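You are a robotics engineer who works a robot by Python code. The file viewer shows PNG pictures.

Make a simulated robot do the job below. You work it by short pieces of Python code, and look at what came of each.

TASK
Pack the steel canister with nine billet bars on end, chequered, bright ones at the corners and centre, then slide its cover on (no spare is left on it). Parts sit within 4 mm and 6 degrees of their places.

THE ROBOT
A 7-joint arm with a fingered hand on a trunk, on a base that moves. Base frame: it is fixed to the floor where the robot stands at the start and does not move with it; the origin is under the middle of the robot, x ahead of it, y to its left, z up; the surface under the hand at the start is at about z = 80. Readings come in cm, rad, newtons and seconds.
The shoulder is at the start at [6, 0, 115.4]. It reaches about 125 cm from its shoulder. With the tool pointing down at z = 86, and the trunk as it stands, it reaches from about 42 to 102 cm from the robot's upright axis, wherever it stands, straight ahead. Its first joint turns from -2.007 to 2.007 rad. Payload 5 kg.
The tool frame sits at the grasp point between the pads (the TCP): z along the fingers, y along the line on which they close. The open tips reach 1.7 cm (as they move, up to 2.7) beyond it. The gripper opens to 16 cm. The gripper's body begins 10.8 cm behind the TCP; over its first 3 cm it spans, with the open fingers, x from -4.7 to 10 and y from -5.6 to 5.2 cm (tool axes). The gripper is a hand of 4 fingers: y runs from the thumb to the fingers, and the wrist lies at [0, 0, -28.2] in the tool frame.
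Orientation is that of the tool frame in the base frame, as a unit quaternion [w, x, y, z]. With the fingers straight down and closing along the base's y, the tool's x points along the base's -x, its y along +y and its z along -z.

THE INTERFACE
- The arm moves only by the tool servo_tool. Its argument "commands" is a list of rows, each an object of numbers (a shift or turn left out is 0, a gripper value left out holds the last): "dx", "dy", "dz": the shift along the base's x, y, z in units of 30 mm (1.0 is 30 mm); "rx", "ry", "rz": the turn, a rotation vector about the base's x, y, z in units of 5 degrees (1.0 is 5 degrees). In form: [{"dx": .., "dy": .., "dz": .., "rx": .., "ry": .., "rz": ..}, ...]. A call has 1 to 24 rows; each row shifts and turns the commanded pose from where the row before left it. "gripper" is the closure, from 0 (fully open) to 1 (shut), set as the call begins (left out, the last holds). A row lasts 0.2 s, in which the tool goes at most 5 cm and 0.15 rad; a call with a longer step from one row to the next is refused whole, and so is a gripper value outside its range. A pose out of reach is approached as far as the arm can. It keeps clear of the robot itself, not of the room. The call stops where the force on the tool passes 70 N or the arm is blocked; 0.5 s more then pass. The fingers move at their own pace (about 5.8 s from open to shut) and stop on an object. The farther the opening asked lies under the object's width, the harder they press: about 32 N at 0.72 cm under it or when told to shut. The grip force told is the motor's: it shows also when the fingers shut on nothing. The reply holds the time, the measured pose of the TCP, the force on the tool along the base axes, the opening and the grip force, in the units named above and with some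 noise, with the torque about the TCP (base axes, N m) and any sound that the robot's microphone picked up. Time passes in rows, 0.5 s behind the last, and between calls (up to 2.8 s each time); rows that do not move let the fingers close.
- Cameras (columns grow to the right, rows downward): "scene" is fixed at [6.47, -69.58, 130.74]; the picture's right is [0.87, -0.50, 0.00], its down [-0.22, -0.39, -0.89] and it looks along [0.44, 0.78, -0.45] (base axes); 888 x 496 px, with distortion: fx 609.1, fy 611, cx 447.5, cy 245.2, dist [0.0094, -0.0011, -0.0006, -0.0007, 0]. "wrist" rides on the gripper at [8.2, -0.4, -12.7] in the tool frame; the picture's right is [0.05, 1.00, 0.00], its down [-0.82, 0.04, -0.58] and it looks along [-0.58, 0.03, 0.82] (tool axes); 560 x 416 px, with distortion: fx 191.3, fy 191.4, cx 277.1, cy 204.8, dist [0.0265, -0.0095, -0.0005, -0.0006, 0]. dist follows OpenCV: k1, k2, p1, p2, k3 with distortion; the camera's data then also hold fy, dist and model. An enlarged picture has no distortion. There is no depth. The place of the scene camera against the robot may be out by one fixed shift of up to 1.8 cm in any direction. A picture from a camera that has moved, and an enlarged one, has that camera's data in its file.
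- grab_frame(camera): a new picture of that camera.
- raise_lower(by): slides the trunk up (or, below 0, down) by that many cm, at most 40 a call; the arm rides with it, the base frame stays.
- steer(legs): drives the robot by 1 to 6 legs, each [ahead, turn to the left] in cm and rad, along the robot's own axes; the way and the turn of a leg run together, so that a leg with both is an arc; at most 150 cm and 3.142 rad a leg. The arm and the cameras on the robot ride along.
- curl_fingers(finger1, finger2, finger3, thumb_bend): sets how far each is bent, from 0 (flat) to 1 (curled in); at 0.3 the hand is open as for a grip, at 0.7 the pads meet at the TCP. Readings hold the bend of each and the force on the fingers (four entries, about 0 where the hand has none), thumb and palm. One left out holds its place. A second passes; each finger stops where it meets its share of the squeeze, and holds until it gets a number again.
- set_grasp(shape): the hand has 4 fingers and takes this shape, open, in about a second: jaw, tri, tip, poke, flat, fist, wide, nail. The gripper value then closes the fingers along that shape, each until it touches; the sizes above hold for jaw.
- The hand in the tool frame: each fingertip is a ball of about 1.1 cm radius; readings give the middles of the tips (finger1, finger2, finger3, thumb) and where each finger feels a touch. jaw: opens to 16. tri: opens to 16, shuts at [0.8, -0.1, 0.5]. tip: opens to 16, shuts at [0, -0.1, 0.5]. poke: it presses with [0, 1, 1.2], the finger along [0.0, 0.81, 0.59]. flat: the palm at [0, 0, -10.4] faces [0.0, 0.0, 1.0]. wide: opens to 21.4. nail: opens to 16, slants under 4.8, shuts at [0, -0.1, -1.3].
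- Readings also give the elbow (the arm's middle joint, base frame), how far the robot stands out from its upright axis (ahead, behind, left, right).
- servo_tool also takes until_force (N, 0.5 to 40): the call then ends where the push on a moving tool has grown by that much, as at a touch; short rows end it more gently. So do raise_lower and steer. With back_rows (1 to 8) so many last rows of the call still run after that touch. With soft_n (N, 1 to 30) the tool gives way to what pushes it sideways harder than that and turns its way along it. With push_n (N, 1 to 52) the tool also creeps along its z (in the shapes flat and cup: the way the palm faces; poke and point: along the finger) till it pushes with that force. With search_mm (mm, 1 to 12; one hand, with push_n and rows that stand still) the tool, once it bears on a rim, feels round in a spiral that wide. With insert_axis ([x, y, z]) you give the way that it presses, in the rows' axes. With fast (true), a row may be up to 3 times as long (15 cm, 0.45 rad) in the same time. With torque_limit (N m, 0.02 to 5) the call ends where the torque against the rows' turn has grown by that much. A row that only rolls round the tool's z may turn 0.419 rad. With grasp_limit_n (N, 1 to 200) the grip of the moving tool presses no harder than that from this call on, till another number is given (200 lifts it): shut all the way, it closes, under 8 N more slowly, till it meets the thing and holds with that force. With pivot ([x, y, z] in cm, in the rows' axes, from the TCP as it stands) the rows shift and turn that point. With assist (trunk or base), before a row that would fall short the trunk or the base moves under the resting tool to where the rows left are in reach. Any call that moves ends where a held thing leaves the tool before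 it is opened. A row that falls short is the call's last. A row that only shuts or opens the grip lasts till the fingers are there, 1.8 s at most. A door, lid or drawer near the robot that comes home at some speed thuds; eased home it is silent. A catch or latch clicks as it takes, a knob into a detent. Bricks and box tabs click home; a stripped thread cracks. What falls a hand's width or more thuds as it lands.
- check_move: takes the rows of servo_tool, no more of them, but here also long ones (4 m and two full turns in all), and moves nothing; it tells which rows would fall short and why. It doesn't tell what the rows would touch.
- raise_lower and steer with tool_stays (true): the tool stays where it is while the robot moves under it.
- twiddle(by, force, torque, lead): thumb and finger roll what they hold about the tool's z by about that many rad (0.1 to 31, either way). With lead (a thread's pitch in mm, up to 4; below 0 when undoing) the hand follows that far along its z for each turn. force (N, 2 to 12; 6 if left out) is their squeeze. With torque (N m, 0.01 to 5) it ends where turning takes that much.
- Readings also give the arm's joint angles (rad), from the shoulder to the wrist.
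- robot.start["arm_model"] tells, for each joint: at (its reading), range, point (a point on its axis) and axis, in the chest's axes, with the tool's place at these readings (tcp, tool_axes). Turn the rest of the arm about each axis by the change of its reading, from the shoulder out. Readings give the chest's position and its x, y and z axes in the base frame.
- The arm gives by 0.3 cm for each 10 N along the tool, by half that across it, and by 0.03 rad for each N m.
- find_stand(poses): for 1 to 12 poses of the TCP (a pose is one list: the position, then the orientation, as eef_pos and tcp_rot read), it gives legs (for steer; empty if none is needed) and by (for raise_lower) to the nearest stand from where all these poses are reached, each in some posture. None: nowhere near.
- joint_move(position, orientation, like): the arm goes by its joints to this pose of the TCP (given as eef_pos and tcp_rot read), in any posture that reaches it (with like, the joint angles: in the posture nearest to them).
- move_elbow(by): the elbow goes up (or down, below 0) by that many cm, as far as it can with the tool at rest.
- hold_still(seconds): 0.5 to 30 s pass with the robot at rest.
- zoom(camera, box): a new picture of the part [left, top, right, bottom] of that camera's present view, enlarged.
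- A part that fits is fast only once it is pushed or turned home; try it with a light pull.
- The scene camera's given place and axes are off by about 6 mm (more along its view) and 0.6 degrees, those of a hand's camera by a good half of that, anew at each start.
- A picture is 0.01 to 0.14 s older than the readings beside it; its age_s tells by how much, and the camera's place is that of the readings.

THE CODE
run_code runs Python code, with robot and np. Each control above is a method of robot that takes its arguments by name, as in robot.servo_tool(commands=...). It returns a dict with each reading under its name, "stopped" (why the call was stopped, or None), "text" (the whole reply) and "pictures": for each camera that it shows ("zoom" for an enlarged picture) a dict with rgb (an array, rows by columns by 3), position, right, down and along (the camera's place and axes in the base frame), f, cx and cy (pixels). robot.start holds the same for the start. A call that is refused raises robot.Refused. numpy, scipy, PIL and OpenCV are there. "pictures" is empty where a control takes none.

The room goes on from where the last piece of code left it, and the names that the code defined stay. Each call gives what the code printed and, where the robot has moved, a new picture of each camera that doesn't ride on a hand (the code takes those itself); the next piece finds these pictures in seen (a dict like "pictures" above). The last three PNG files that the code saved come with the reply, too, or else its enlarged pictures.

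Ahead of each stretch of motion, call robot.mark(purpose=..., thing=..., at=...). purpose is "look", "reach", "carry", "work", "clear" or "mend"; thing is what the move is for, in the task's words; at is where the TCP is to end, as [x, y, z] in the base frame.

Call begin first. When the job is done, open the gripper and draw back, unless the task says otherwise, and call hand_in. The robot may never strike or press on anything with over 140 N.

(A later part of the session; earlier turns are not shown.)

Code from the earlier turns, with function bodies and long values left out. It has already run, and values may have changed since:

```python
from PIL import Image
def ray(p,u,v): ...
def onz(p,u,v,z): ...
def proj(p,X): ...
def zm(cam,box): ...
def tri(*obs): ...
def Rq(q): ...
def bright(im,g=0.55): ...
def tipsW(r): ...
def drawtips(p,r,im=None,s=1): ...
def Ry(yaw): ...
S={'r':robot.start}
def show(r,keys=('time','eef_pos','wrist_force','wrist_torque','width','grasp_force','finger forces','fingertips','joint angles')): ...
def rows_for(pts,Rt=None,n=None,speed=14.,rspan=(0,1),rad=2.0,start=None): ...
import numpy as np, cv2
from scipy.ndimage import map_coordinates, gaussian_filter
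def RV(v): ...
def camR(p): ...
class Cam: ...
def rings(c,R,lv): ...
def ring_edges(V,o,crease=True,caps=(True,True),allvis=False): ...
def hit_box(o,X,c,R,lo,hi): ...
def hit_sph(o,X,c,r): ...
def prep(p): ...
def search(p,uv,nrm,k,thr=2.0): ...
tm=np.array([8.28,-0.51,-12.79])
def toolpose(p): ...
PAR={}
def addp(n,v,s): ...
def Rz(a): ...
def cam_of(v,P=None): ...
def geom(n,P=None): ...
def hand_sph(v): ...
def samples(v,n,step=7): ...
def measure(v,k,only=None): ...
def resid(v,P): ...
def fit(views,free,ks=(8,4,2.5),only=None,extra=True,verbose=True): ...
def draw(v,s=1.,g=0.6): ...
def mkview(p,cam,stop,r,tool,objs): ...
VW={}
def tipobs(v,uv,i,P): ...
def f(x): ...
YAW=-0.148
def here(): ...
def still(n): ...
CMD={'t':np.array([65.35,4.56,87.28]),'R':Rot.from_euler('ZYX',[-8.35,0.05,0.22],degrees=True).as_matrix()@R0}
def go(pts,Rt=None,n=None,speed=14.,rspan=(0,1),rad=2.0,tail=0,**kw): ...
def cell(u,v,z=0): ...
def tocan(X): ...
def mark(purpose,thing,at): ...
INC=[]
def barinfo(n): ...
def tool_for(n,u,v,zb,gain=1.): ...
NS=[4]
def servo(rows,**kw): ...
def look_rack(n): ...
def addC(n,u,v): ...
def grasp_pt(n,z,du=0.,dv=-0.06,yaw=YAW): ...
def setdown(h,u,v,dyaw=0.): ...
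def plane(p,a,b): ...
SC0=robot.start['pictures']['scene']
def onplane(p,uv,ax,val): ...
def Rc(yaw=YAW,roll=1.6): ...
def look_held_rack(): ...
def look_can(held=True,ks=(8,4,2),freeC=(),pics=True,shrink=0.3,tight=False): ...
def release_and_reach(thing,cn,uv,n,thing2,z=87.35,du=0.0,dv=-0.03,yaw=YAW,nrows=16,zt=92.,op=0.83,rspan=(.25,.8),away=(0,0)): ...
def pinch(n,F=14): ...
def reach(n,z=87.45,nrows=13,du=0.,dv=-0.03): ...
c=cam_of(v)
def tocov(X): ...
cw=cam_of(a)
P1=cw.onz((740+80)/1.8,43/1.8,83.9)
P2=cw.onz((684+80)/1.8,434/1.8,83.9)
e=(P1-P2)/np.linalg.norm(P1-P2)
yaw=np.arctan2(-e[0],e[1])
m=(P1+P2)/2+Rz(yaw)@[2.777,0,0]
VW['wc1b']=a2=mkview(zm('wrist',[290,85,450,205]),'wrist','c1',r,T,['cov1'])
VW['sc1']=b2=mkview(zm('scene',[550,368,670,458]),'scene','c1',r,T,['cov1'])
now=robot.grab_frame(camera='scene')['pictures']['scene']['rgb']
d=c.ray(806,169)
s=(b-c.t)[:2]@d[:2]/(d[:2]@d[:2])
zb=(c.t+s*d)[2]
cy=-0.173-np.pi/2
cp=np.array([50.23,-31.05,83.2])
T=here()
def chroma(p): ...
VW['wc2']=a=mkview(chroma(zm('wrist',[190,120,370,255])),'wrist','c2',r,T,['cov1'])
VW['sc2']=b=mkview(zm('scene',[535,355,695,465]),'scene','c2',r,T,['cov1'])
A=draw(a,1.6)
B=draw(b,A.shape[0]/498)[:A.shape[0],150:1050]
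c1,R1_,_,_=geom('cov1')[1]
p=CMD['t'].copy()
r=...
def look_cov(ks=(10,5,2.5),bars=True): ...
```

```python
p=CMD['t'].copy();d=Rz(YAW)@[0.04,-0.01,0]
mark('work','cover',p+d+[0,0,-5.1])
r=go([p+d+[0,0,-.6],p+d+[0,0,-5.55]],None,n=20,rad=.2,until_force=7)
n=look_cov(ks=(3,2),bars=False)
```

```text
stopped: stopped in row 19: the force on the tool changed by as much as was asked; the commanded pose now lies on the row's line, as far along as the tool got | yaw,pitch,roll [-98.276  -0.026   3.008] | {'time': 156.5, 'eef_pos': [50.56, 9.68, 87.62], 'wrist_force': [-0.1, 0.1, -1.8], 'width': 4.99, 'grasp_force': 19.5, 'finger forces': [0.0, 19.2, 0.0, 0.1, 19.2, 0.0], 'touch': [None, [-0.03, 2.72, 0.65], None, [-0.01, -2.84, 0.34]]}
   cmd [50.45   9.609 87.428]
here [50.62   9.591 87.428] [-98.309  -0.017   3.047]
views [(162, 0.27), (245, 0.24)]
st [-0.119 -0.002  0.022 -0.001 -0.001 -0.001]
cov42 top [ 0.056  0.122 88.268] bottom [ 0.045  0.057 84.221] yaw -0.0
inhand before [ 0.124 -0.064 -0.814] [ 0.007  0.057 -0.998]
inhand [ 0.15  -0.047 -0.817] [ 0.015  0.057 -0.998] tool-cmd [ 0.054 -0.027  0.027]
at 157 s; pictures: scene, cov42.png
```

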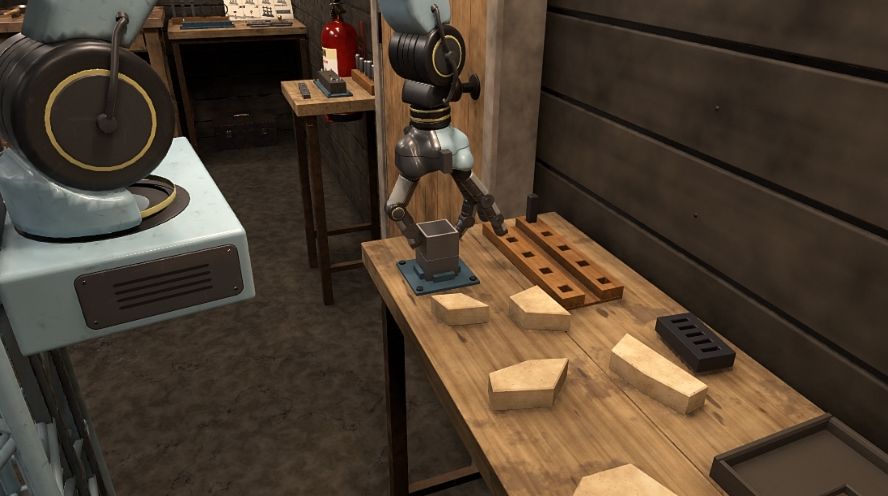

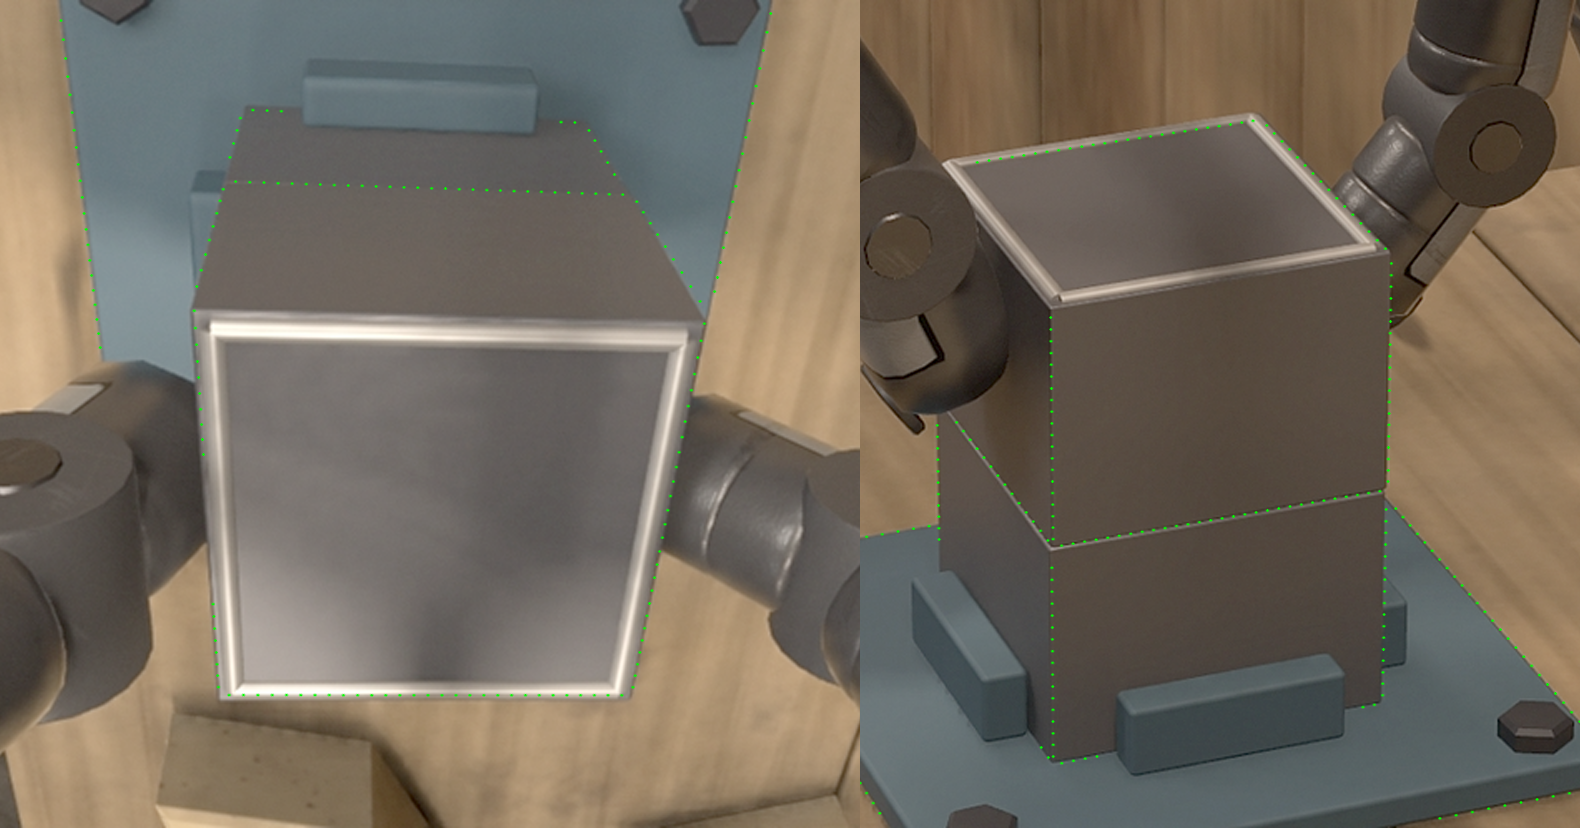

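```python
p=CMD['t'].copy();mark('clear','cover',p+[0,0,17])
r=servo(still(1),gripper=0.55)
assert r['width']>6.5
r=go([p+[0,0,17]],None,n=11,gripper=0.0)
T=here()
VW['sfin']=b=mkview(zm('scene',[385,208,500,292]),'scene','f',r,T,['can','plate',n])
addp('st_f',np.zeros(6),[.07]*3+[.0015]*3)
VW['wfin']=a=mkview(zm('wrist',[225,95,325,170]),'wrist','f',r,T,['can','plate',n])
fit([a],['st_f'],ks=(6,3),only=['can','plate'],extra=False)
fit([a,b],['st_f',n],ks=(3,2),extra=False);barinfo(n)
Image.fromarray(bright(b['p']['rgb'],.65)).save('a.png');Image.fromarray(S['w']['rgb']).resize((1120,832),Image.LANCZOS).save('b.png')
```

```text
stopped: None | yaw,pitch,roll [-98.278  -0.101   3.095] | {'time': 158.2, 'eef_pos': [50.56, 9.69, 87.61], 'wrist_force': [-0.4, 0.7, -0.2], 'mean force': [-0.31, -0.15, 0.06], 'width': 7.14, 'grasp_force': 0.1, 'finger forces': [0.1, 0.1, 0.2, 0.0, 0.0, 0.0]}
   cmd [50.45   9.609 87.428]
stopped: None | yaw,pitch,roll [-98.278  -0.101   3.095] | {'time': 160.9, 'eef_pos': [50.43, 9.7, 104.68], 'wrist_force': [0.8, 0.6, -0.7], 'width': 15.94, 'grasp_force': 0.0, 'finger forces': [0.1, 0.1, 0.1, 0.0, 0.0, 0.0]}
   cmd [ 50.45    9.609 104.428]
here [ 50.412   9.554 104.542] [-98.242  -0.034   3.151]
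views [(92, 0.21)]
views [(207, 0.31), (265, 0.25)]
cov42 top [ 0.05   0.179 88.24 ] bottom [ 0.028  0.081 84.194] yaw 0.14
at 161 s; pictures: scene, a.png, b.png
```

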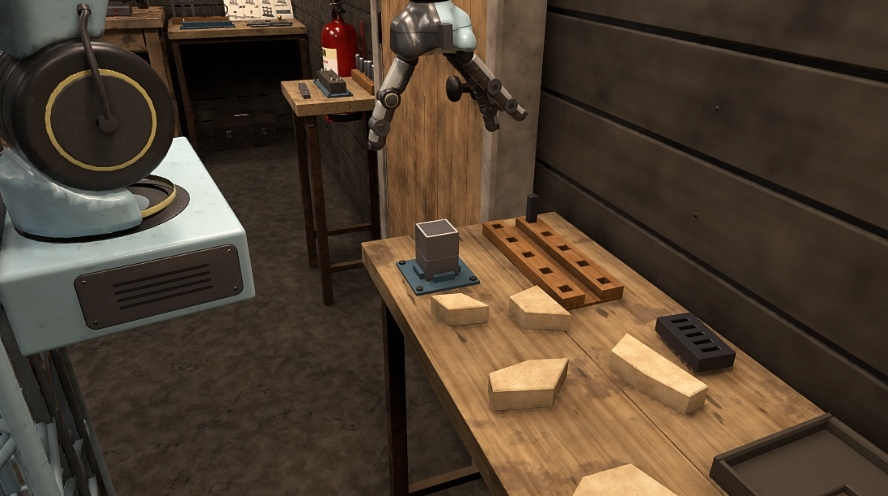

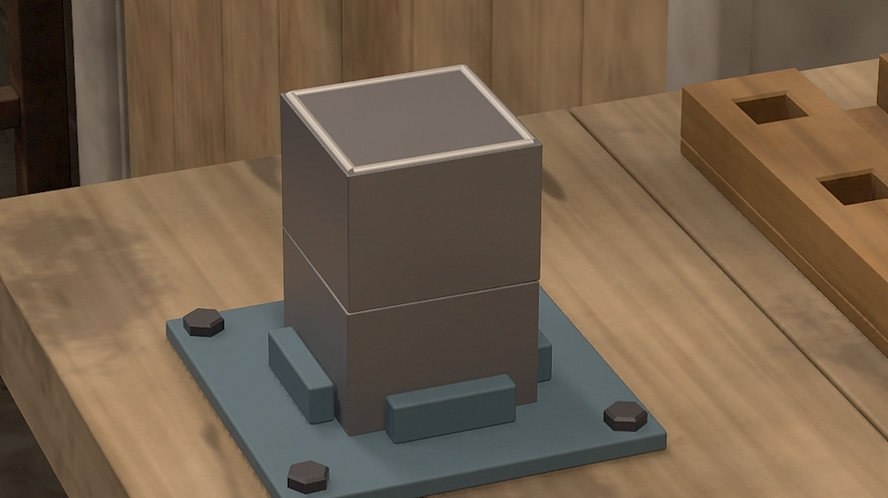

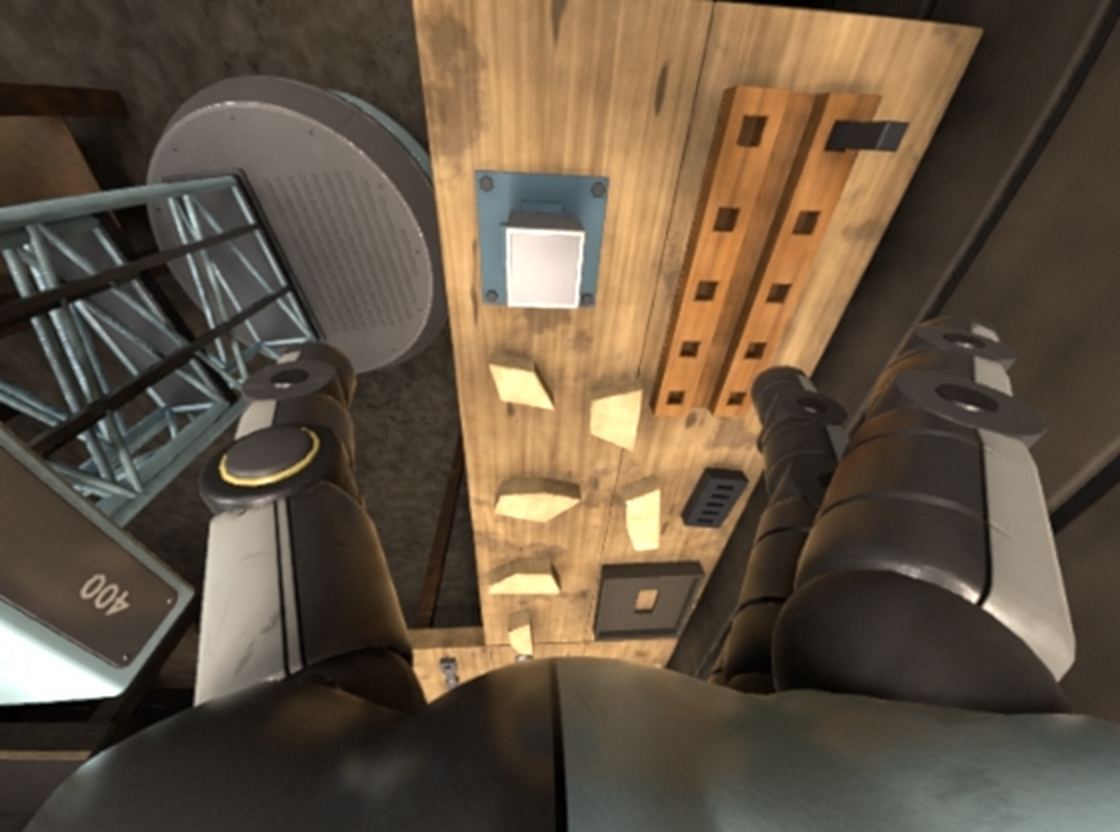

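Request:
hand_in()

```text
Handed in.
```

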